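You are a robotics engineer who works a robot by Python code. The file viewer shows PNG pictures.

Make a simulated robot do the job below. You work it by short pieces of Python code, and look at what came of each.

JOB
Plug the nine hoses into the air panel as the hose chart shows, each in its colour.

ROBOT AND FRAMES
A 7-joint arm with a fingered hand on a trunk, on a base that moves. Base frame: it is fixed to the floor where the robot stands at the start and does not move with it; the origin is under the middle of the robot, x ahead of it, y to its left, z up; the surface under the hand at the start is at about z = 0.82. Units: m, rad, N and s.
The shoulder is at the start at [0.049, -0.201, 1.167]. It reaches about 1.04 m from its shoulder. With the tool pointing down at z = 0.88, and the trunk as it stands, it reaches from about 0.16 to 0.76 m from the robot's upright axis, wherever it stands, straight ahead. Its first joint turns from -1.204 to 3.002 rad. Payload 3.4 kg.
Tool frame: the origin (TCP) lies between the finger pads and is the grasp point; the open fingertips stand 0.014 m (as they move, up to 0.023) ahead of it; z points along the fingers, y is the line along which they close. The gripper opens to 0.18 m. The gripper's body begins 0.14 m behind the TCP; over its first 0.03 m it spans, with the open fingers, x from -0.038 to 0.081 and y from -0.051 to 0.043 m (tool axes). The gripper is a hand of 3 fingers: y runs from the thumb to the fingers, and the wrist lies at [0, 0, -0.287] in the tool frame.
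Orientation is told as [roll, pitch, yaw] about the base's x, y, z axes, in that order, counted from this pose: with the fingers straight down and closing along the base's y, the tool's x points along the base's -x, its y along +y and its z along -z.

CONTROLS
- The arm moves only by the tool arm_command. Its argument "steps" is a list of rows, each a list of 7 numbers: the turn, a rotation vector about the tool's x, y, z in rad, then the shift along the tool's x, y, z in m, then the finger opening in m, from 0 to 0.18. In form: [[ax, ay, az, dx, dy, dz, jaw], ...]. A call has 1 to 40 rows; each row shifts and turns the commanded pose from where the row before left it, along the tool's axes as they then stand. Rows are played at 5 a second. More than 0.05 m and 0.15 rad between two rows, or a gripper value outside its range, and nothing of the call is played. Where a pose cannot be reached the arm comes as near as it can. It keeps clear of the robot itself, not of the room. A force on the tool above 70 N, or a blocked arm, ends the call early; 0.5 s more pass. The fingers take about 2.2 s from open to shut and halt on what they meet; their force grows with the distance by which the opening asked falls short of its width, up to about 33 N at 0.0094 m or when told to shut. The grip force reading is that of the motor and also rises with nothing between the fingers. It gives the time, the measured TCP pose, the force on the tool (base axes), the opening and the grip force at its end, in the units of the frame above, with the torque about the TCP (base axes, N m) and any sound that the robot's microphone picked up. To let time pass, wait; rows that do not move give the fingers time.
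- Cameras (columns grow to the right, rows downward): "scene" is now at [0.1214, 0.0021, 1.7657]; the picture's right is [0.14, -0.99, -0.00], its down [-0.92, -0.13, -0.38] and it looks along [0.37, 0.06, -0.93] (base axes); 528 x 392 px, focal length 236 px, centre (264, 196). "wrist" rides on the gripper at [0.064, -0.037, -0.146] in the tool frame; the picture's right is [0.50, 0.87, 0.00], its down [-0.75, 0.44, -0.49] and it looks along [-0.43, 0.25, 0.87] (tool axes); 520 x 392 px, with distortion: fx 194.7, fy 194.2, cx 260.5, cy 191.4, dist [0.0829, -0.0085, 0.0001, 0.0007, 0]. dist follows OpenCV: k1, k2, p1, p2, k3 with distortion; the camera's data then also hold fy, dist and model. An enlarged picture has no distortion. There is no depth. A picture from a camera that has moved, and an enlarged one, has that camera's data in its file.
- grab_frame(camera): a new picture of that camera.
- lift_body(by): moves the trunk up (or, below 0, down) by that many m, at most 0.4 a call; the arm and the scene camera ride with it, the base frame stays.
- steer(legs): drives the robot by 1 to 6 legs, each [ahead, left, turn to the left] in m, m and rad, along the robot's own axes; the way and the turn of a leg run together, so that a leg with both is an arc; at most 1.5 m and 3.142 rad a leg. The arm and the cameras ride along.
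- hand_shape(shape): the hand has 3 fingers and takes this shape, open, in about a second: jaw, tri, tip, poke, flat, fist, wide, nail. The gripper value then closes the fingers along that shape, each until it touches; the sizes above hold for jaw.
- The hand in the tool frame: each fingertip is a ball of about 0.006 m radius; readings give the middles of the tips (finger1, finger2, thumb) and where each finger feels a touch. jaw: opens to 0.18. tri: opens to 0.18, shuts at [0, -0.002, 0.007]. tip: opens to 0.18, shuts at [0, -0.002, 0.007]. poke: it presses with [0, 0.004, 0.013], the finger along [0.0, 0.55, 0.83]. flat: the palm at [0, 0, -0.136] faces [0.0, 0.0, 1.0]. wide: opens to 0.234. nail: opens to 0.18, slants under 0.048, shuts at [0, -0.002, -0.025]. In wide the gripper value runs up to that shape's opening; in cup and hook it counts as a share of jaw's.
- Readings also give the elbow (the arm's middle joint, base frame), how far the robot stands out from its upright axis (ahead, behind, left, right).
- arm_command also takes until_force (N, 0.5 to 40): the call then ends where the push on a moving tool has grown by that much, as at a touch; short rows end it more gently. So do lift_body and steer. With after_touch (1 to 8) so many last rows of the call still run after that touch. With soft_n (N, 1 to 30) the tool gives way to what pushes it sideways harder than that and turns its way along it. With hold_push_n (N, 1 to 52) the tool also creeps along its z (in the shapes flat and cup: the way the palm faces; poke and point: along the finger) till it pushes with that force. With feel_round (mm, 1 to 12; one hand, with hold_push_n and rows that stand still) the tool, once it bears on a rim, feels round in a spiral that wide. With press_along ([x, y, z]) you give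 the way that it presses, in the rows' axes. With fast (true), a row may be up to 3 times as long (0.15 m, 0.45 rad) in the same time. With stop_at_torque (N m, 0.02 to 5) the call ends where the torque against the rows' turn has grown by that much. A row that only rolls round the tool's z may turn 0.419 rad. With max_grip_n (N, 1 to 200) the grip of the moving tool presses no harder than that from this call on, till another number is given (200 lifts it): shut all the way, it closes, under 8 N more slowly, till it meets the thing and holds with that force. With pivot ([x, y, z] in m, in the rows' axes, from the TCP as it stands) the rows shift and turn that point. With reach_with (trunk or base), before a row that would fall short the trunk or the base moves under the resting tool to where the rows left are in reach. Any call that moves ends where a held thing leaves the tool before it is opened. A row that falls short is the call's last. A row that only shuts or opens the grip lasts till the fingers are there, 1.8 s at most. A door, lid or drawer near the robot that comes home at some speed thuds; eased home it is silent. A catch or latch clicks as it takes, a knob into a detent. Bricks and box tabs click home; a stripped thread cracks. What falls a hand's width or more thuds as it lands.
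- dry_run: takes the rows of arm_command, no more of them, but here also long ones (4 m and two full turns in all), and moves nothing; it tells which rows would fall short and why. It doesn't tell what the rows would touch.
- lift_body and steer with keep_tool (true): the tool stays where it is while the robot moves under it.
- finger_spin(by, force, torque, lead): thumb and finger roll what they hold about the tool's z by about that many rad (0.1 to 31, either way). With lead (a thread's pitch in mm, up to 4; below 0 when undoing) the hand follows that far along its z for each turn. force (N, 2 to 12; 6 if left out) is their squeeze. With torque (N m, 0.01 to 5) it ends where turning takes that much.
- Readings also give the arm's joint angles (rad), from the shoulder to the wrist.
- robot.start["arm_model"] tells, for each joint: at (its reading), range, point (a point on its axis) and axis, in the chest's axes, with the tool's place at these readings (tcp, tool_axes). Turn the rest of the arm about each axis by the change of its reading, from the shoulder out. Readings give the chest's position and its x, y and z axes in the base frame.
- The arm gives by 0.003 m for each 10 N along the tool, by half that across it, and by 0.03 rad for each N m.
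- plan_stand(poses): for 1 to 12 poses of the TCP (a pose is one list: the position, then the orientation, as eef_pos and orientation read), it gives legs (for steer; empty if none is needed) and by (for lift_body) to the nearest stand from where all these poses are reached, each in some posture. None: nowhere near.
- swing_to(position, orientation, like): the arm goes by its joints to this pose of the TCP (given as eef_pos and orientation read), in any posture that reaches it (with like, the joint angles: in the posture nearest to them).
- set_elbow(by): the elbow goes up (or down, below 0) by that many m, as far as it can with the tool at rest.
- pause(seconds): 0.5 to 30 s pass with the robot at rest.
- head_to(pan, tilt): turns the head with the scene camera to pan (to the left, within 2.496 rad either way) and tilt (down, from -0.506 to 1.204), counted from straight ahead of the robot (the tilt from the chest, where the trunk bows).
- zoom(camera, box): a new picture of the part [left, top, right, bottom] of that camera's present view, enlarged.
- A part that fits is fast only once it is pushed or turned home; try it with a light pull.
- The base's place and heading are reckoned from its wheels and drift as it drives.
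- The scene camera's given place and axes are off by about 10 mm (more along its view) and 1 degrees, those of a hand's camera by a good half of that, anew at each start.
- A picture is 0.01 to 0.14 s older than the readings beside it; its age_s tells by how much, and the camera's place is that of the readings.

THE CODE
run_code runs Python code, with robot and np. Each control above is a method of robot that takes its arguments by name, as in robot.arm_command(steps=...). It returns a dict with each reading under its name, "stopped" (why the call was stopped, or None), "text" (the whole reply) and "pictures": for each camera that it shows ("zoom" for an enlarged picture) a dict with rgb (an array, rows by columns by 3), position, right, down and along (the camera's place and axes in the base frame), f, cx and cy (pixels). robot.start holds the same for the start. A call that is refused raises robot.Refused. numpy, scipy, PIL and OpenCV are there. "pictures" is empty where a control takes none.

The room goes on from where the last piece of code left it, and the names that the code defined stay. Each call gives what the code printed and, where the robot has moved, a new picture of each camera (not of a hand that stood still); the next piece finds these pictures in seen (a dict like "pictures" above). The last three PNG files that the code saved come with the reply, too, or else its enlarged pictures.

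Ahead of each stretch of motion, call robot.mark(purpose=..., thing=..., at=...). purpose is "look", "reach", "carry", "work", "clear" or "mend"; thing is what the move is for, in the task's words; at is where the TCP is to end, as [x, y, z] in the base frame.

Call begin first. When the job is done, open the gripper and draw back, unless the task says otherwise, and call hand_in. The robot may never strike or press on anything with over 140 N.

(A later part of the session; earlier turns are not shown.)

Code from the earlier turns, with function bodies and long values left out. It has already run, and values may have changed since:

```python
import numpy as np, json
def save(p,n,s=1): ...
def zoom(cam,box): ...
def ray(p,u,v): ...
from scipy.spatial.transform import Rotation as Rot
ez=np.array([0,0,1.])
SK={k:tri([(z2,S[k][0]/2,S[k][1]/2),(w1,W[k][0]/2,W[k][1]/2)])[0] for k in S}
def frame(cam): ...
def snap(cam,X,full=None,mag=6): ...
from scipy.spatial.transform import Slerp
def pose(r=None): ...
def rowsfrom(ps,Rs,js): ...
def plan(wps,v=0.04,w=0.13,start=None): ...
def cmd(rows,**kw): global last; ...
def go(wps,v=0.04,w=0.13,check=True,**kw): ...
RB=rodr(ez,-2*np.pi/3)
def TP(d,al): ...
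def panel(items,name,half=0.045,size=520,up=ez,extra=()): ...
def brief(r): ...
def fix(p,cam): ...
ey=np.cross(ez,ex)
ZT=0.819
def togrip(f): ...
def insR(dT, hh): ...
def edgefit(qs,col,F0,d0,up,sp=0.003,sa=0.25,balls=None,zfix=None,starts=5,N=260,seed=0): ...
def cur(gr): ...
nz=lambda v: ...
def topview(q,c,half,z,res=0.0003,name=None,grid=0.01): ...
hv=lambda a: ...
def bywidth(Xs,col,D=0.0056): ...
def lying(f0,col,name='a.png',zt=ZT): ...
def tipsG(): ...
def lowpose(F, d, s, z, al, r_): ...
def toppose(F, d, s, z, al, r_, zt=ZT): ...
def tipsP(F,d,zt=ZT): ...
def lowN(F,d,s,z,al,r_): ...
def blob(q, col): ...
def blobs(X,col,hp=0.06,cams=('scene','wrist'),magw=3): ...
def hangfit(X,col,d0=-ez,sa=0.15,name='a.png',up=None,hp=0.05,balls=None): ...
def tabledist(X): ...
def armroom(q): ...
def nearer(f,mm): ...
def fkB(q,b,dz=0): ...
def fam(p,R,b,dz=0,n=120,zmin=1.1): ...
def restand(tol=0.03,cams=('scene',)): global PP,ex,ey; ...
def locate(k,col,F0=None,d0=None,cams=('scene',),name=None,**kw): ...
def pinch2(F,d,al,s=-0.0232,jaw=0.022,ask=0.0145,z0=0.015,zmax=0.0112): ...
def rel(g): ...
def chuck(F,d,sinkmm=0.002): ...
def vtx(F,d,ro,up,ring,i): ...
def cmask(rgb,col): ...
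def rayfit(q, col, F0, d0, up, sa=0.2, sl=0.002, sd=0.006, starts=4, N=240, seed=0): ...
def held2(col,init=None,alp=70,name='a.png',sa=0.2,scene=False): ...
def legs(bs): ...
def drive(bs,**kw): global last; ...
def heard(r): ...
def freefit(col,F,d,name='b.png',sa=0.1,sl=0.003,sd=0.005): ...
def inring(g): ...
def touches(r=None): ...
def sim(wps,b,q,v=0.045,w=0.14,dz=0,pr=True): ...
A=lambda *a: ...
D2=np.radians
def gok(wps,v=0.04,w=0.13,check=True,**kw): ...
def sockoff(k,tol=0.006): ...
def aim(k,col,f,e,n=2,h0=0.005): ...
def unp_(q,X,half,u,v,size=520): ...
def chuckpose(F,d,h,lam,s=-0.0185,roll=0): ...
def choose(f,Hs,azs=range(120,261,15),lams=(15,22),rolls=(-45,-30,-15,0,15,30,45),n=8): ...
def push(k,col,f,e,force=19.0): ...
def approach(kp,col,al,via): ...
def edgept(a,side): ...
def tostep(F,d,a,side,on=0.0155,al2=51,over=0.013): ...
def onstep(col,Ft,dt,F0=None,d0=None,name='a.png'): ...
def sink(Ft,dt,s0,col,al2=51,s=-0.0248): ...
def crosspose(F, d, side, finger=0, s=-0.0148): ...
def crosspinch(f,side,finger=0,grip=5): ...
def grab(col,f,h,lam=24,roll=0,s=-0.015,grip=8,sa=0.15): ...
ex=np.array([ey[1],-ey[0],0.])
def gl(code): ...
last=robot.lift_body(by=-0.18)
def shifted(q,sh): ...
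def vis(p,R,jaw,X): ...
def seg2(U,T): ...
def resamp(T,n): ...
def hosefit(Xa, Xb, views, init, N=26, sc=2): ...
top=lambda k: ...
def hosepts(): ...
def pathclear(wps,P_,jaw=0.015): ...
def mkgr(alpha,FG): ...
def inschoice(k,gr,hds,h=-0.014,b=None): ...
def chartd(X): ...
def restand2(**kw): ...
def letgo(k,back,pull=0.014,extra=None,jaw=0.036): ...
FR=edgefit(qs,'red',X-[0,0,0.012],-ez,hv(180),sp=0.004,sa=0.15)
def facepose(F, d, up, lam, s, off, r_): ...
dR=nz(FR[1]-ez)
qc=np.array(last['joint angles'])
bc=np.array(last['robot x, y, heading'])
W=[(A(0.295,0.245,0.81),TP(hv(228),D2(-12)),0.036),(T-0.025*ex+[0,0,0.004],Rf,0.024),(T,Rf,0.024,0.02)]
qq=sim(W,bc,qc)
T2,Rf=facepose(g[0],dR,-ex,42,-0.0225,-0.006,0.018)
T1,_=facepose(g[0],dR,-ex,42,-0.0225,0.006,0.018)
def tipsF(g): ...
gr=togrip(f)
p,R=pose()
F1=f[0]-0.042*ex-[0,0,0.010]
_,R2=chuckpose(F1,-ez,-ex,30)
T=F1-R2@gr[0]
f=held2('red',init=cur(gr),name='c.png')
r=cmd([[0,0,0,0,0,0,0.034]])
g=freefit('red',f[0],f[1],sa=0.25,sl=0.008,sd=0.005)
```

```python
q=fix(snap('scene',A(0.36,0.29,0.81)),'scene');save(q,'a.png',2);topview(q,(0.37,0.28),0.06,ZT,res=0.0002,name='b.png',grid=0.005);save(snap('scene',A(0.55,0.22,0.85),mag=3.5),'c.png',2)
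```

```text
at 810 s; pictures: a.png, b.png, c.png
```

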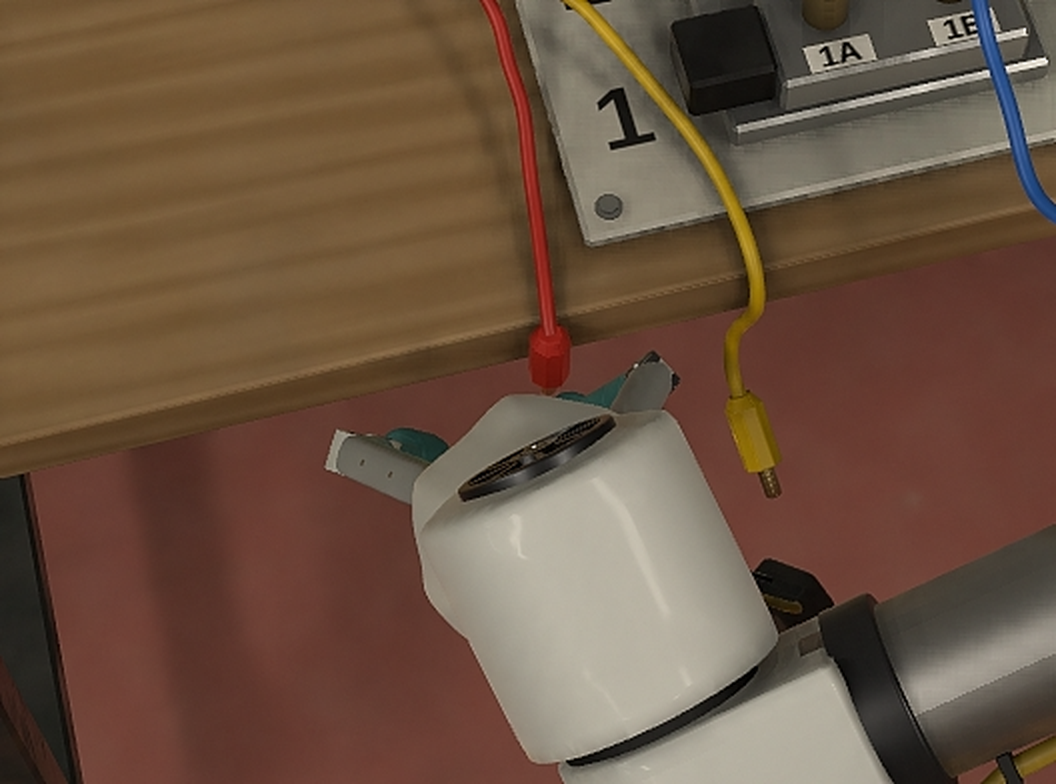

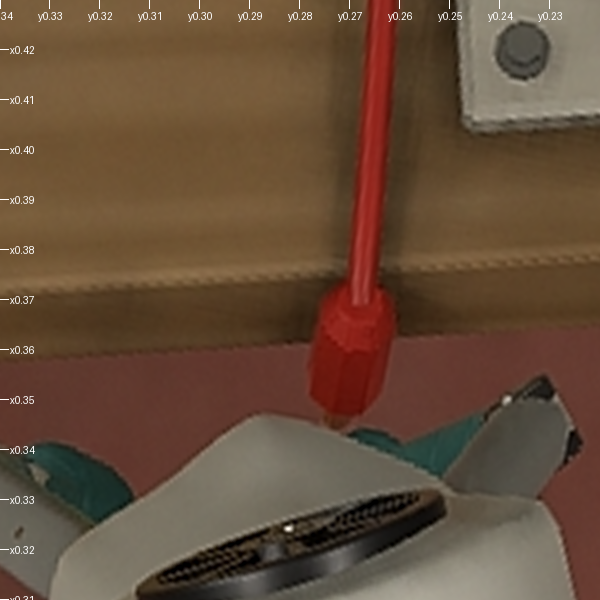

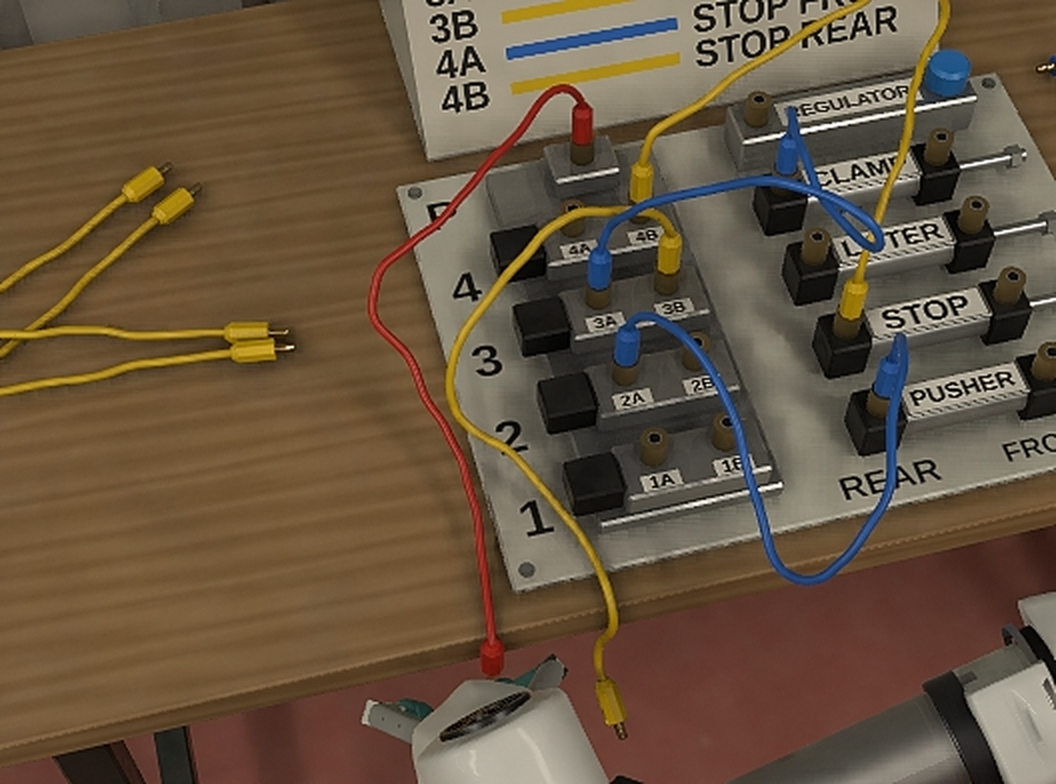

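```python
F0=FR[0]+A(0.0016,-0.030,0);T,Rf=facepose(F0,dR,-ex,42,-0.022,0.016,0.018)
robot.mark(purpose='mend',thing='red hose plug, sprung back to the table edge',at=(T+0.018*ex).tolist())
r=gok([(T,Rf,0.024)],v=0.015)
g=freefit('red',F0,FR[1],name='b.png',sa=0.08,sl=0.004,sd=0.002)
assert np.linalg.norm(g[0]-F0)<0.007
T2,Rf=facepose(g[0],dR,-ex,42,-0.0215,-0.006,0.018);T1,_=facepose(g[0],dR,-ex,42,-0.0215,0.005,0.018)
r=go([(T1,Rf,None)],v=0.012,check=False)
r=go([(T2,Rf,None)],v=0.002,until_force=3.0,check=False);print(tipsF(g))
p,R=pose();r=cmd(rowsfrom([p,p+0.001*ex,p+0.002*ex,p+0.002*ex],[R]*4,[0,0.011,0.011,0.011]),max_grip_n=5);brief(r);print(tipsF(g));f=held2('red',init=g[:2],scene=True)
def encl(f):
    p,R=pose();t=np.array([p+R@np.array(t) for t in last['fingertips']]);pr=lambda v:v-(v@f[1])*f[1];u=nz(pr(t[0]-t[1:].mean(0)));return round(pr(f[0]-t[1:].mean(0))@u*1000,1)
print('low tips beyond the axis mm',encl(f))
```

```text
went 3 rows; err mm [-1.6  0.3 -0.9] deg [ 0.3 -0.1  0.1] F [-0.4, 0.2, -0.2] stop None q [1.59, 0.871, -2.086, 2.339, 0.372, -1.314, -0.241]
scores [30.1, 30.1, 29.7] ang [0.  0.1 0.3] F [0.3652 0.2695 0.7918] d [-0.03  0.04 -1.  ] moved [-2.  -0.4  0.2]
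went 1 rows; err mm [0.3 0.1 1.2] deg [0.  0.4 0.2] F [0.2, -0.3, 0.0] stop None q [1.604, 0.866, -2.091, 2.314, 0.375, -1.288, -0.243]
went 6 rows; err mm [-3.2  1.6  0.7] deg [-0.1 -0.3  0.2] F [-1.5, -0.7, 1.4] stop stopped in row 6: the force on the tool changed by as much as was asked; the commanded pose now lies on the row's line, as far along as the tool got q [1.606, 0.86, -2.079, 2.292, 0.403, -1.271, -0.257]
[[ -4.3   1.9  16.8]
 [-22.3  17.6  -2.6]
 [-22.4 -15.1  -2.6]]
  p [0.358, 0.2686, 0.8125] F [-0.6, -1.6, 0.1] T [0.0, 0.0, 0.01] w 0.0146 g 5.2
  tipsG [[-0.4, -7.4, 5.4], [12.8, 5.3, 6.5], [-11.4, 6.4, 6.8]]
  touchG [[1.1, -4.8, 10.4], [8.0, 5.3, 6.5], [-6.3, 5.9, 6.7]]
[[-11.6  -0.6   9.6]
 [-19.3  12.3  -0.6]
 [-19.7 -11.9  -1.6]]
scores [18.1, 17.9, 17.8, 17.3] ang [0.  0.1 0.1 0.3] k 0.977 | tilt 1.7 G: F [-0.2 -5.9 24.1] alpha 50.9 side -0.5 ball dist [12.9 13.1 11.5] ball s [-13.6 -20.9 -21.1]
low tips beyond the axis mm -1.8
at 815 s; pictures: scene, wrist, b.png, a.png
```

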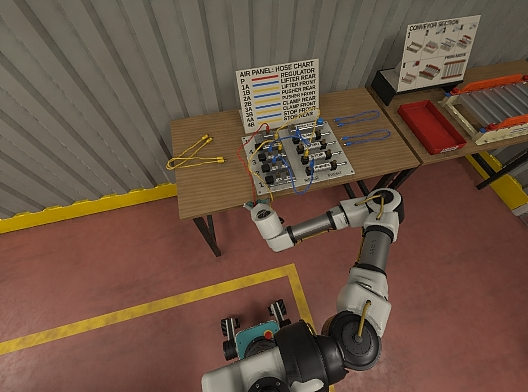

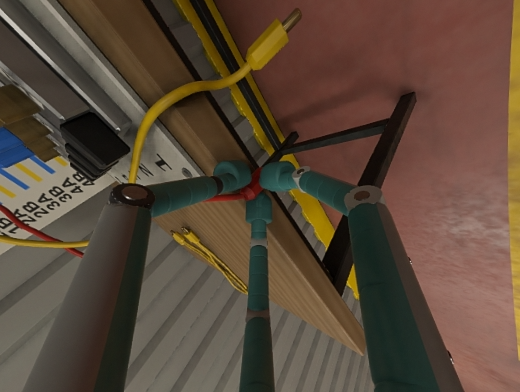

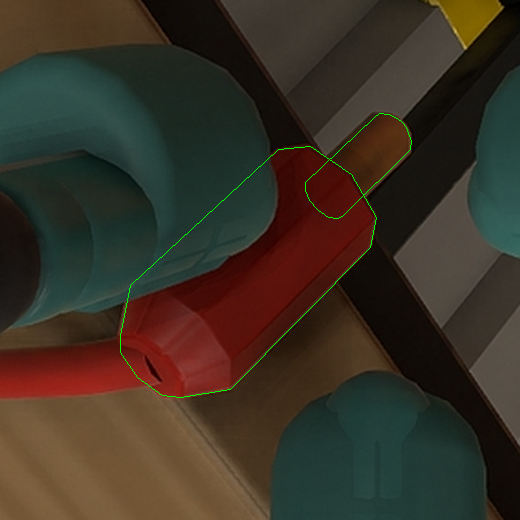

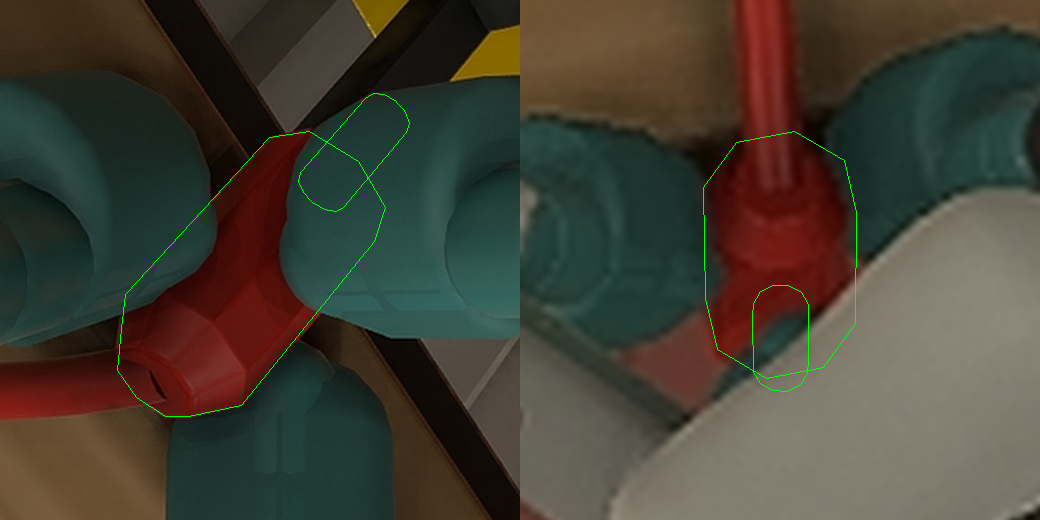

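```python
gr=togrip(f);p,R=pose();_,R2=chuckpose(f[0],-ez,-ex,26);Rm=Slerp([0,1],Rot.from_matrix([R,R2]))(0.5).as_matrix()
W=[(p-0.007*ex-[0,0,0.006],R,None,0.008),(p-0.012*ex-[0,0,0.04],Rm,None),(p-0.005*ex-[0,0,0.072],R2,None)]
robot.mark(purpose='carry',thing='red hose plug, down over the table edge',at=W[-1][0].tolist())
r=go(W,v=0.01,w=0.08,check=False,until_force=5);brief(r);f=held2('red',init=cur(gr),name='c.png');print(encl(f));save(snap('scene',A(0.52,0.22,0.85),mag=3.5),'a.png',2);save(frame('wrist'),'b.png',2)
```

```text
went 8 rows; err mm [0.1 1.8 1.6] deg [ 0.2  0.4 -0.1] F [0.7, -0.5, 1.6] stop None q [1.592, 0.775, -2.077, 2.124, 0.698, -1.152, -0.398]
  p [0.3531, 0.2701, 0.7421] F [0.7, -0.5, 1.6] T [0.03, -0.04, 0.01] w 0.0139 g 5.0
  tipsG [[-0.4, -7.4, 5.4], [13.0, 6.8, 7.3], [-11.4, 6.4, 6.8]]
  touchG [[0.6, -3.7, 9.0], [7.2, 6.7, 6.8], [-7.6, 6.7, 6.5]]
scores [20.4, 20.2, 20.2, 18.4] ang [0.  0.1 0.4 0.5] k 0.985 | tilt 9.2 G: F [-1.5 -4.9 24.9] alpha 54.7 side 2.6 ball dist [13.4 15.4  9.1] ball s [-14.4 -20.4 -21.7]
-0.5
at 819 s; pictures: scene, wrist, c.png, a.png, b.png
```

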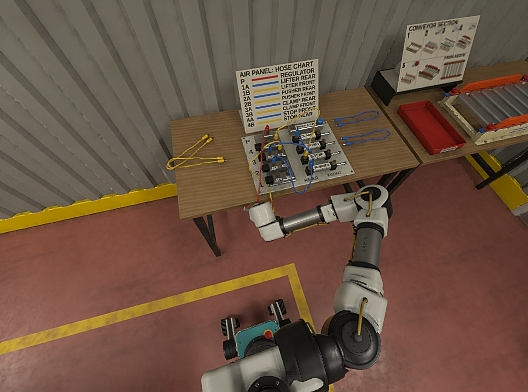

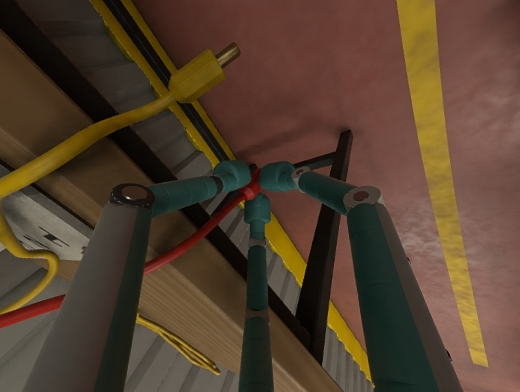

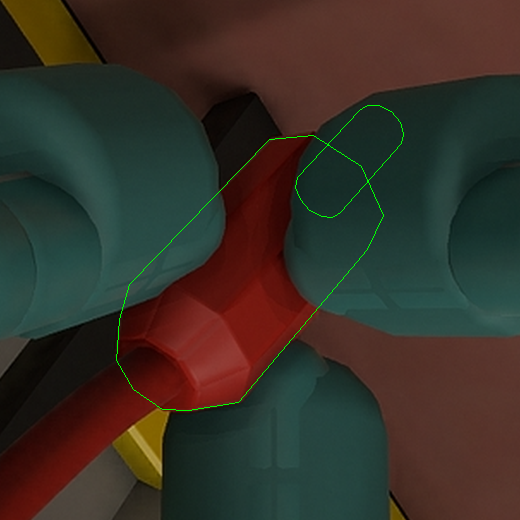

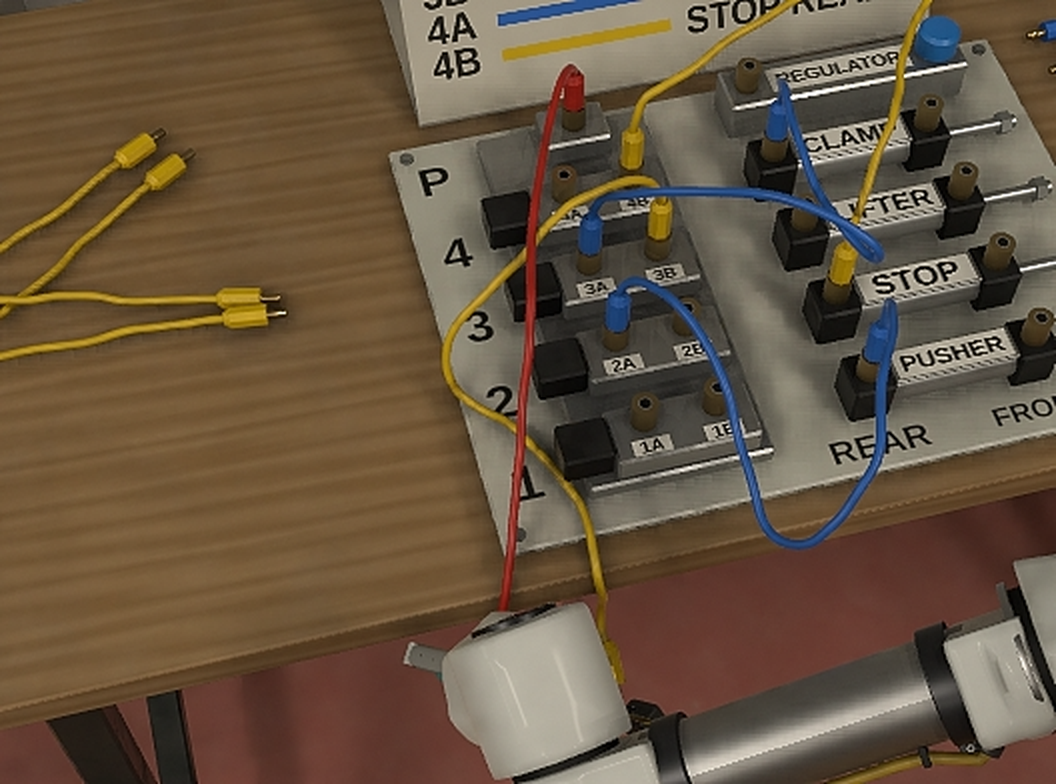

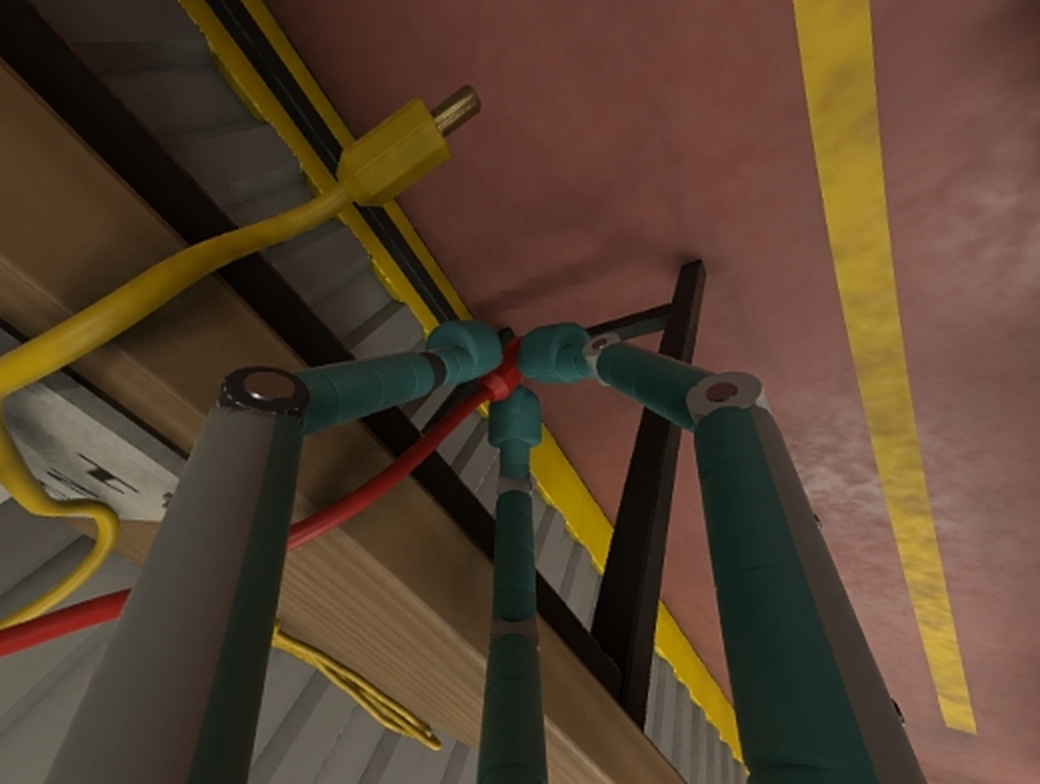

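```python
p,R=pose();r=cmd(rowsfrom([p,p-0.002*ex,p-0.004*ex],[R]*3,[0,0.022,0.034]));brief(r)
save(frame('wrist'),'a.png',2);save(snap('scene',A(0.52,0.22,0.85),mag=3.5),'c.png',2)
```

```text
p [0.3497, 0.2692, 0.742] F [-0.4, -0.6, -0.8] T [0.01, 0.04, -0.01] w 0.0284 g 0.0
  tipsG [[0.4, -16.7, 5.2], [17.1, 10.4, 8.0], [-17.9, 10.3, 7.4]]
at 820 s; pictures: scene, wrist, a.png, c.png
```

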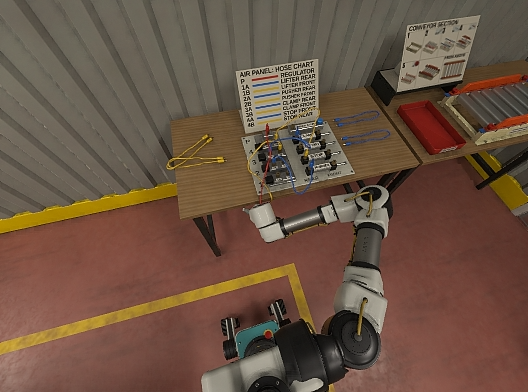

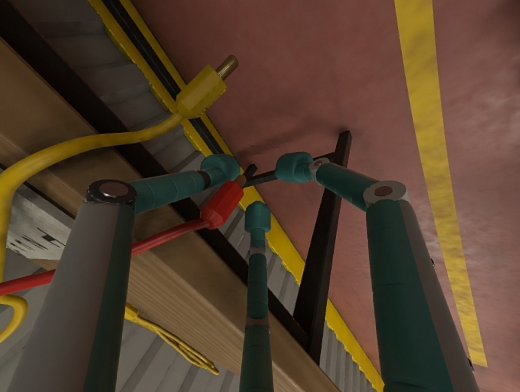

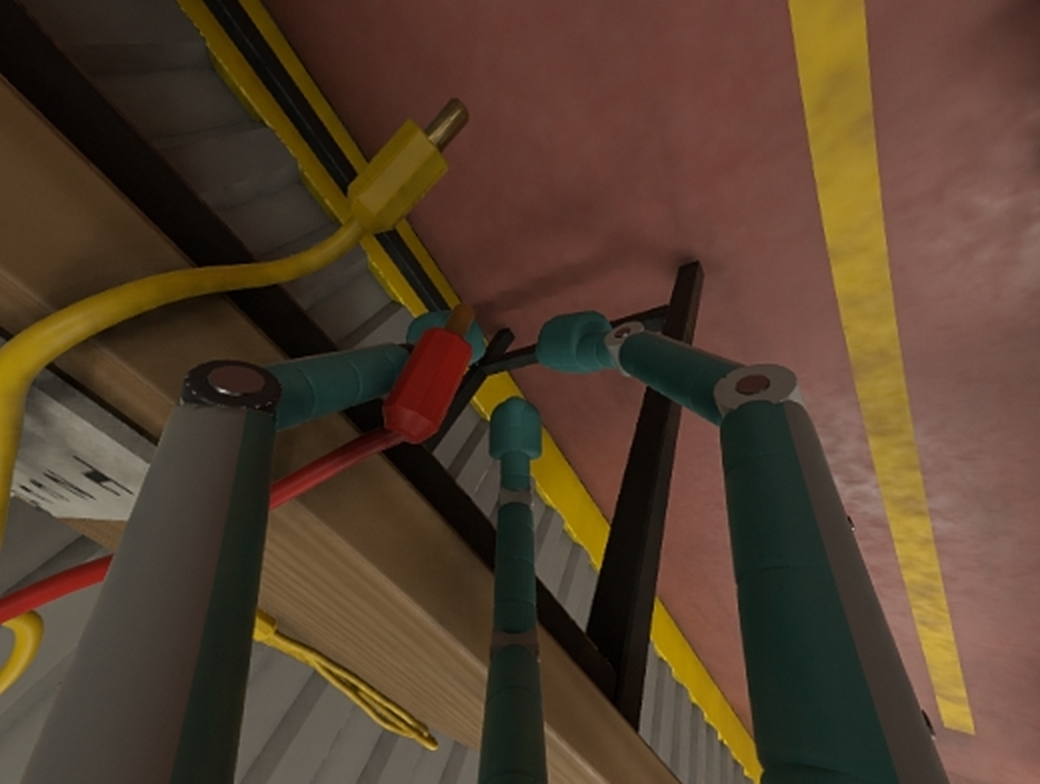

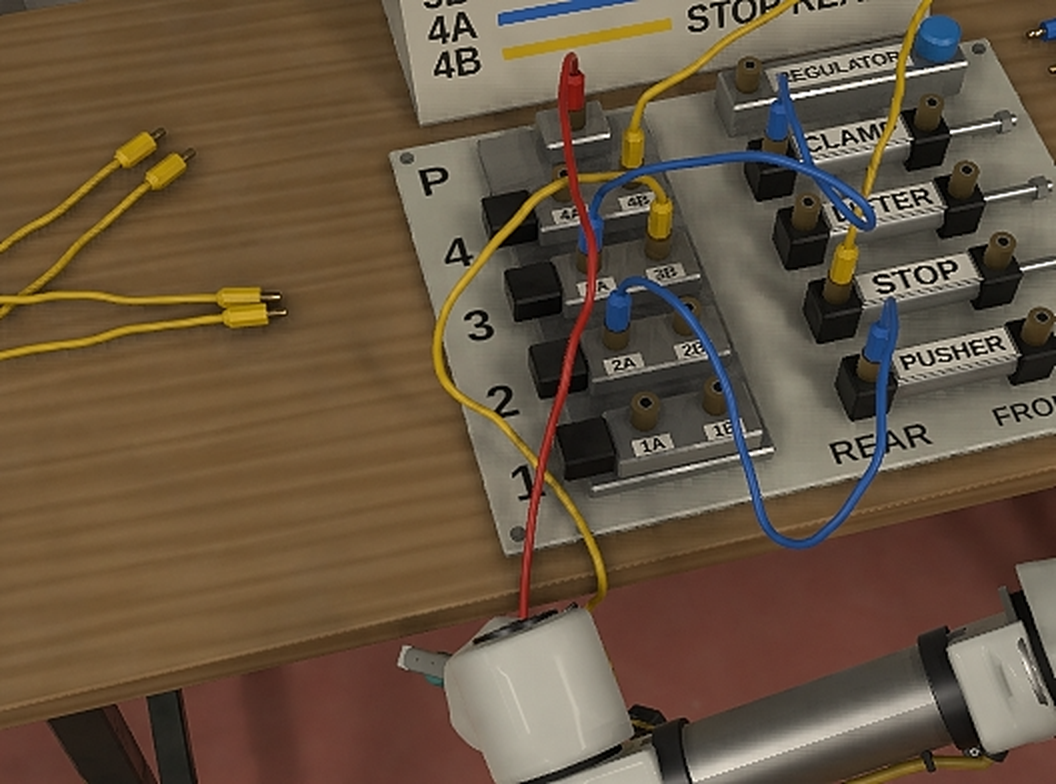

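```python
w=fix(frame('wrist'),'wrist');save(w,'a.png',2);p,R=pose()
m=cmask(w['rgb'],'red')[0];u,v,D=blob(w,'red');print(u,v,D)
dist=0.0078*w['f']/D;C=w['position']+ray(w,u,v)*dist;print(C,dist)
q=fix(snap('wrist',C,mag=4),'wrist');u,v,D=blob(q,'red');dist=0.0078*q['f']/D;C=q['position']+ray(q,u,v)*dist;print(C,dist)
g=freefit('red',C-[0,0,0.013],-ez,sa=0.3,sl=0.004,sd=0.012);print(inring(g))
g2=edgefit([q],'red',g[0],g[1],hv(180),sp=0.004,sa=0.15);print(g2);panel([(q,[g2],g2[0]-0.015*g2[1])],'c.png',half=0.03,up=hv(180))
```

```text
220.89692435813373 205.1688337323805 12.987598
[0.34447442 0.24779711 0.78399075] 0.11693154
[0.34430191 0.24780637 0.78471475] 0.11641614
scores [42.6, 42.6, 42.5] ang [0.  0.1 0.1] F [0.3469 0.2495 0.7665] d [-0.01 -0.   -1.  ] moved [ 2.6  1.7 -5.2]
axis in tip plane [-19.5  -8.3] s 34.4 [ 0.   -0.45  0.89]
(array([-0.01951556, -0.00830658]), np.float64(0.03438361640170669))
scores [np.float64(42.1), np.float64(42.1), np.float64(42.0), np.float64(41.9), np.float64(41.8)] tip spread mm [0.  0.1 0.  0.1 0.2] ang [0.  0.1 0.1 0.2 0. ]
(array([0.34904629, 0.250784  , 0.76450633]), array([-0.00672266, -0.00314983, -0.99997244]), np.float64(0.6660894412492137))
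at 822 s; pictures: a.png, b.png, c.png
```

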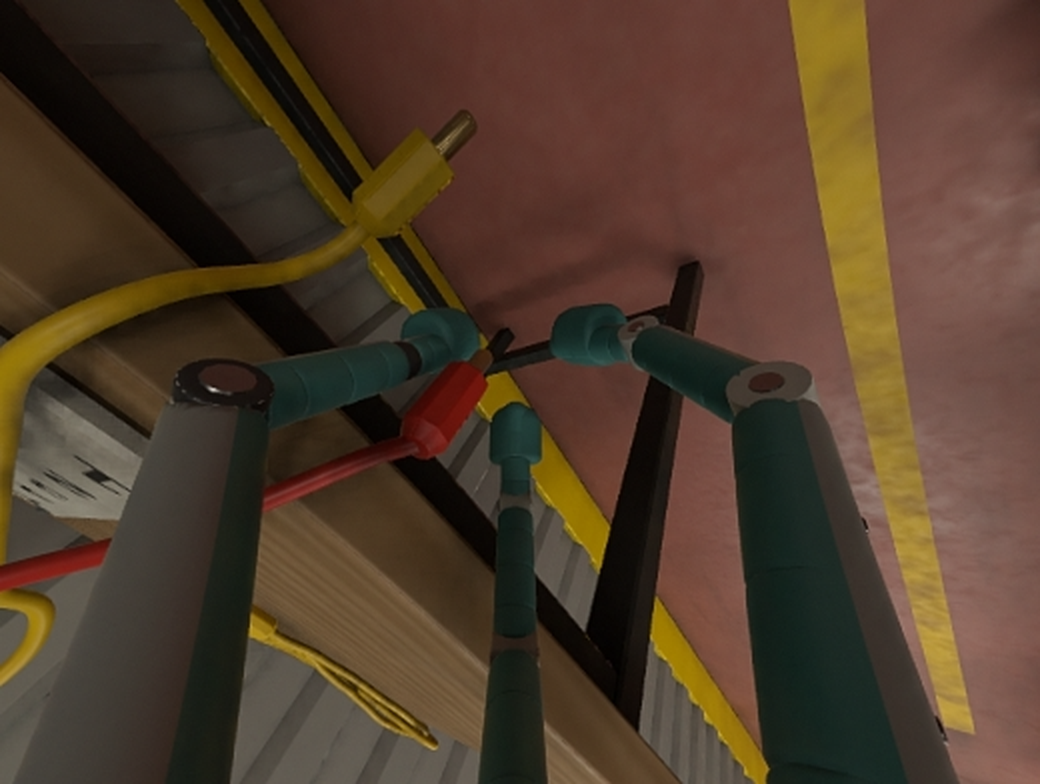

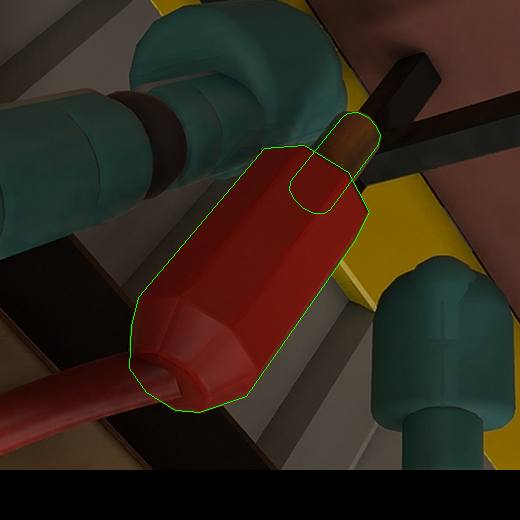

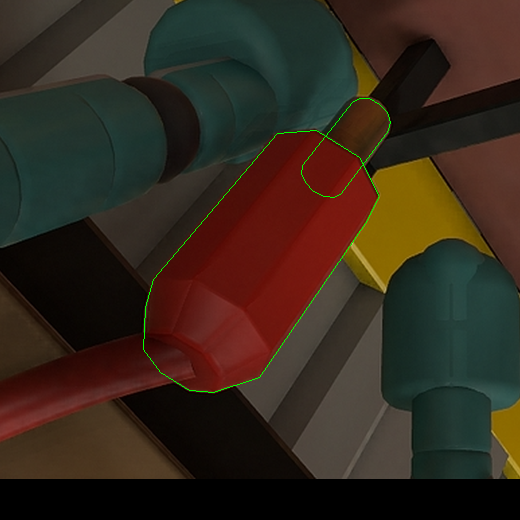

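```python
def grab2(col,f,h,lam,roll=0,s=-0.015,grip=8,via=()):
    pc,Rc=chuckpose(f[0],f[1],h,lam,s,roll);robot.mark(purpose='reach',thing=col+' hose plug, hanging',at=pc.tolist())
    for i in range(3):
        pc,Rc=chuckpose(f[0],f[1],h,lam,s,roll)
        r=gok((list(via) if i==0 else [])+[(pc,Rc,0.030)],v=0.012,check=False,until_force=5)
        g=freefit(col,f[0],f[1],sa=0.08,sl=0.003,sd=0.003);z_=pose()[1][:,2];f=(g[0]-0.5*((g[0]-f[0])@z_)*z_,nz(f[1]+2*g[1]),g[2]);o,sx=inring(f)
        if np.linalg.norm(o-[0,0.001])<0.003 and abs(sx-s)<0.003: break
    else: return None
    r=cmd([[0,0,0,0,0,0,0.0]],max_grip_n=grip);brief(r)
    return held2(col,init=f[:2])
g=freefit('red',g[0],g[1],name=None,sa=0.05,sl=0.002,sd=0.003);pc,Rc=chuckpose(g[0],g[1],-ex,26,-0.015);p,R=pose()
f=grab2('red',g,-ex,26,via=[(A(pc[0],pc[1],p[2]+0.008),Rc,0.034)]);print(encl(f))
```

```text
scores [42.5, 42.5, 42.5] ang [0.  0.  0.1] F [0.3467 0.2495 0.7667] d [-0.01 -0.   -1.  ] moved [-0.1 -0.1  0.1]
went 6 rows; err mm [-0.6  0.3  1.3] deg [-0.1  0.3 -0. ] F [-0.3, 0.6, 0.1] stop None q [1.67, 0.86, -2.044, 2.225, 0.787, -1.199, -0.456]
scores [35.8, 35.7, 35.5] ang [0.  0.1 0. ] F [0.3459 0.2472 0.7681] d [ 0.01 -0.01 -1.  ] moved [-0.9 -2.3  1.4]
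axis in tip plane [-2.5  0.5] s -15.5 [-0.   -0.43  0.9 ]
  p [0.3426, 0.2496, 0.7889] F [0.3, 0.0, 0.9] T [-0.01, 0.02, -0.01] w 0.0154 g 8.1
  tipsG [[0.5, -12.3, 6.1], [9.3, 4.7, 7.0], [-10.6, 5.9, 5.7]]
  > mean force: [-0.13, 0.07, -0.05]
  touchG [[0.0, -7.5, 7.9], [6.0, 5.1, 6.0], [-7.8, 4.3, 6.3]]
scores [23.8, 23.7, 23.7, 23.1] ang [0.  0.1 0.  0. ] k 0.976 | tilt 8.4 G: F [-3.9 -4.5 22.3] alpha 71.3 side -4.4 ball dist [13.1 12.4  9.3] ball s [-13.1 -18.4 -18.5]
3.9
at 827 s; pictures: scene, wrist, b.png, a.png
```

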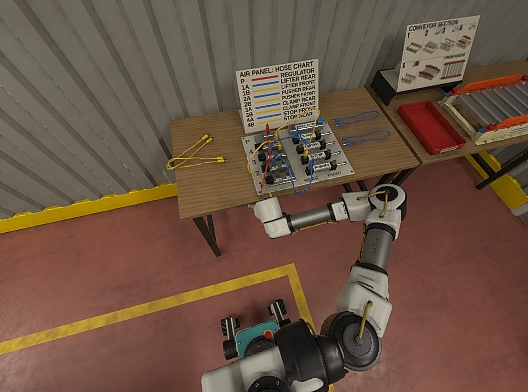

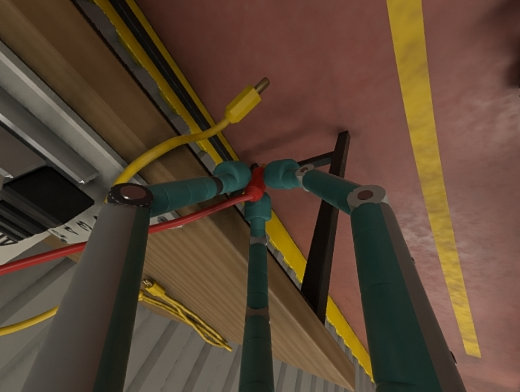

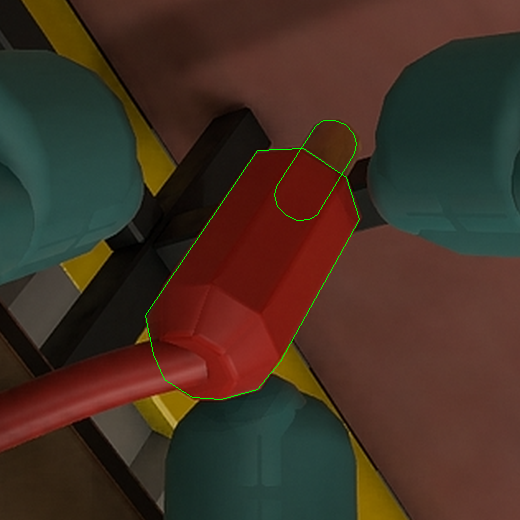

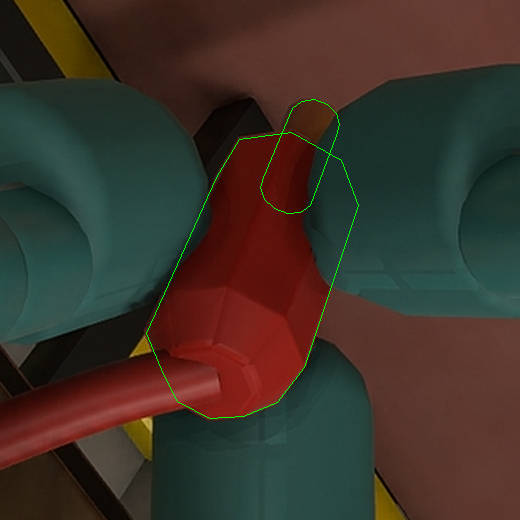

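```python
gr=togrip(f);p,R=pose();qc=np.array(last['joint angles']);bc=np.array(last['robot x, y, heading'])
W=[(A(0.345,0.26,0.86),TP(hv(185),D2(-18)),None),(A(0.39,0.28,1.0),TP(hv(195),D2(0)),None),(A(0.44,0.28,1.13),TP(hv(215),D2(14)),None)]
qq=sim(W,bc,qc);print(robot.dry_run(steps=plan(W,0.04,0.13))['text'])
for b in ([0.0,0.05,0.15],[-0.02,0.08,0.2],[0.0,0.1,0.1],[0.02,0.0,0.25]):
    b=np.array(b);print(b,fkB(qq,b)[0])
    for hd in (215,255,275):
        Ri=insR(gr[1],hv(hd+180));Ti=SK['REG']-Ri@(gr[0]+0.0145*gr[1]);sim([(Ti+[0,0,0.15],Ri,None),(Ti,Ri,None)],b,qq)
```

```text
9 rows; end [ 2.12  0.03 -1.98  0.54  2.13 -2.01 -2.13  0.    1.32] min margins [0.85 0.43 0.57 0.3  0.74 0.   0.87] err 0.0 elbow 1.18
every row is in reach
fingertips at the last pose, as now bent (base frame): [[0.431, 0.271, 1.125], [0.439, 0.287, 1.12], [0.452, 0.272, 1.12]]
[0.   0.05 0.15] [0.70302059 0.01290254 1.13001645]
9 rows; end [ 2.11  0.63 -2.19  1.61  1.88 -0.9  -1.71  0.    1.29] min margins [0.69 0.57 0.38 0.75 0.68 0.17 0.96] err 0.0 elbow 1.29
11 rows; end [ 1.93  0.6  -1.92  1.3   2.07 -1.2  -2.66  0.    1.24] min margins [0.79 0.52 0.59 0.65 0.7  0.09 0.34] err 0.0 elbow 1.24
14 rows; end [ 1.64  0.54 -1.39  1.12  1.78 -1.57 -3.    0.    1.16] min margins [0.82 0.49 0.6  0.59 0.7  0.06 0.  ] err 0.0 elbow 1.16
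[-0.02  0.08  0.2 ] [0.6839961  0.07808528 1.13001645]
9 rows; end [ 2.11  0.72 -2.19  1.58  1.89 -0.94 -1.78  0.    1.28] min margins [0.69 0.6  0.37 0.75 0.7  0.16 0.95] err 0.0 elbow 1.28
11 rows; end [ 1.93  0.68 -1.93  1.25  2.08 -1.23 -2.73  0.    1.24] min margins [0.79 0.55 0.58 0.66 0.71 0.1  0.27] err 0.0 elbow 1.24
13 rows; end [ 1.49  0.6  -1.09  1.13  1.57 -1.71 -3.    0.01  1.12] min margins [0.82 0.51 0.59 0.61 0.73 0.06 0.  ] err 0.01 elbow 1.12
[0.  0.1 0.1] [0.7002879  0.02781251 1.13001645]
9 rows; end [ 2.1   0.65 -2.16  1.58  1.91 -0.93 -1.81  0.    1.29] min margins [0.71 0.57 0.4  0.74 0.69 0.16 0.95] err 0.0 elbow 1.29
12 rows; end [ 1.91  0.6  -1.9   1.25  2.09 -1.24 -2.75  0.    1.24] min margins [0.8  0.51 0.59 0.63 0.7  0.08 0.25] err 0.0 elbow 1.24
14 rows; end [ 1.51  0.54 -1.15  1.15  1.6  -1.69 -3.    0.01  1.13] min margins [0.83 0.49 0.6  0.58 0.72 0.05 0.  ] err 0.012 elbow 1.13
[0.02 0.   0.25] [0.72321198 0.03327282 1.13001645]
9 rows; end [ 2.18  0.69 -2.26  1.75  1.8  -0.87 -1.52  0.    1.3 ] min margins [0.62 0.61 0.31 0.76 0.67 0.19 1.01] err 0.0 elbow 1.3
11 rows; end [ 1.99  0.71 -1.98  1.49  2.03 -1.12 -2.5   0.    1.25] min margins [0.75 0.56 0.58 0.74 0.69 0.12 0.5 ] err 0.0 elbow 1.25
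13 rows; end [ 1.91  0.65 -1.88  1.31  2.09 -1.3  -2.92  0.    1.24] min margins [0.78 0.53 0.59 0.68 0.68 0.08 0.08] err 0.0 elbow 1.24
at 827 s; pictures: scene, wrist
```

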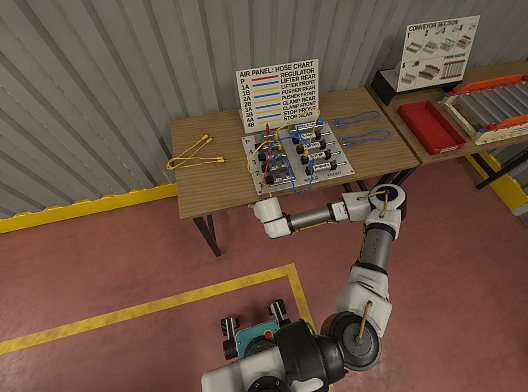

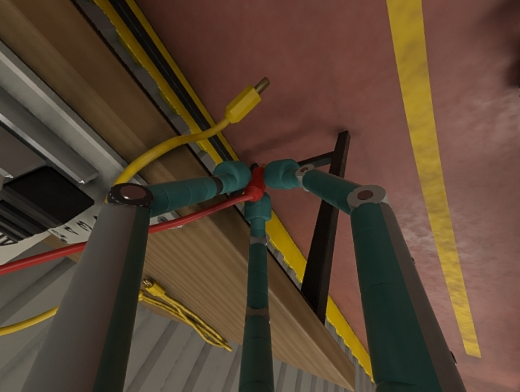

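```python
W[-1]=(A(0.42,0.28,1.13),TP(hv(215),D2(14)),None);W[1]=(A(0.38,0.28,1.0),TP(hv(195),D2(0)),None)
robot.mark(purpose='carry',thing='red hose plug to REGULATOR',at=(SK['REG']+[0,0,0.03]).tolist())
r=gok(W,v=0.04);print(touches(),heard(r));qf0=fix(snap('scene',A(0.66,-0.01,0.95),mag=4),'scene')
drive([[0.01,0.02,0.25]]);print(heard(last));sh=restand2(cams=('scene','wrist'),tol=0.025);qf0=shifted(qf0,sh)
f=held2('red',init=cur(gr),name=None);gr=togrip(f)
qe=fix(frame('wrist'),'wrist');qe=fix(zoom('wrist',[40,0,440,301]),'wrist');save(qe,'a.png',2);qf=fix(snap('scene',A(0.66,0.02,0.97),mag=3.2),'scene');save(qf,'b.png',2);save(qf0,'c.png',2)
```

```text
went 9 rows; err mm [ 2.3 -3.  -2.7] deg [-0.4 -0.6  0.5] F [-0.2, 0.1, 0.8] stop None q [2.131, 0.195, -1.81, 0.867, 2.059, -2.002, -1.925]
3 []
base [0.0115, 0.0179, 0.249] None tcp [0.6957, 0.0462, 1.1276] g 5.7 0.0159
[]
scene 4A [ 0.8 -0.1] 0.83 | scene 2B [ 1.1 -0.8] 0.78 | scene 1A [ 0.8 -1. ] 0.77 | scene REG [1.5 0.2] 0.87 | scene CF [1.9 0.1] 0.8 | scene LR [ 1.5 -0.4] 0.79 | scene LF [ 2.  -0.3] 0.77 | wrist 4A [-0.1  0.3] 0.78 | wrist REG [0.7 0.5] 0.79 | 
rms mm 0.055 max 0.35 cal [[ 2.  -4.2  5.7  6.4  3.7  3.3]
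 [ 0.5  1.3  2.2 -3.8  9.7 -6.7]] sd wrist [0.3 0.3 0.6 0.5 0.5 0.7] stands [[  4.4  -8.  -15.2]
 [  4.   -5.4 -10.6]
 [  3.4  -5.1 -10.9]
 [  3.6  -5.2 -10.8]
 [  4.5  -6.2 -12.7]
 [ -0.3  -8.3 -14.2]
 [ -4.   -5.1 -10.2]
 [ -2.1  -5.9  -7.6]
 [  0.4  -7.3  -9.4]
 [ -1.7  -5.5 -13.6]
 [ -4.1  -3.1  -9.3]
 [ -1.6   2.7  -0.6]
 [ -1.7  -0.8  -4.8]
 [ -1.7  -1.5  -4.7]
 [ -0.7  -0.7  -3.7]
 [ -1.1   0.4  -3.3]] sd sock [0.53 0.49 0.52]
panel shift mm [ 0.7 -0.3] deg 0.26 9
scores [24.9, 24.8, 24.6, 24.6] ang [0.  0.1 0.  0.1] k 0.975 | tilt 30.6 G: F [-2.  -3.4 22.1] alpha 73.9 side -3.7 ball dist [11.1 11.  11.8] ball s [-13.3 -18.2 -17.4]
at 833 s; pictures: scene, wrist, a.png, b.png, c.png
```

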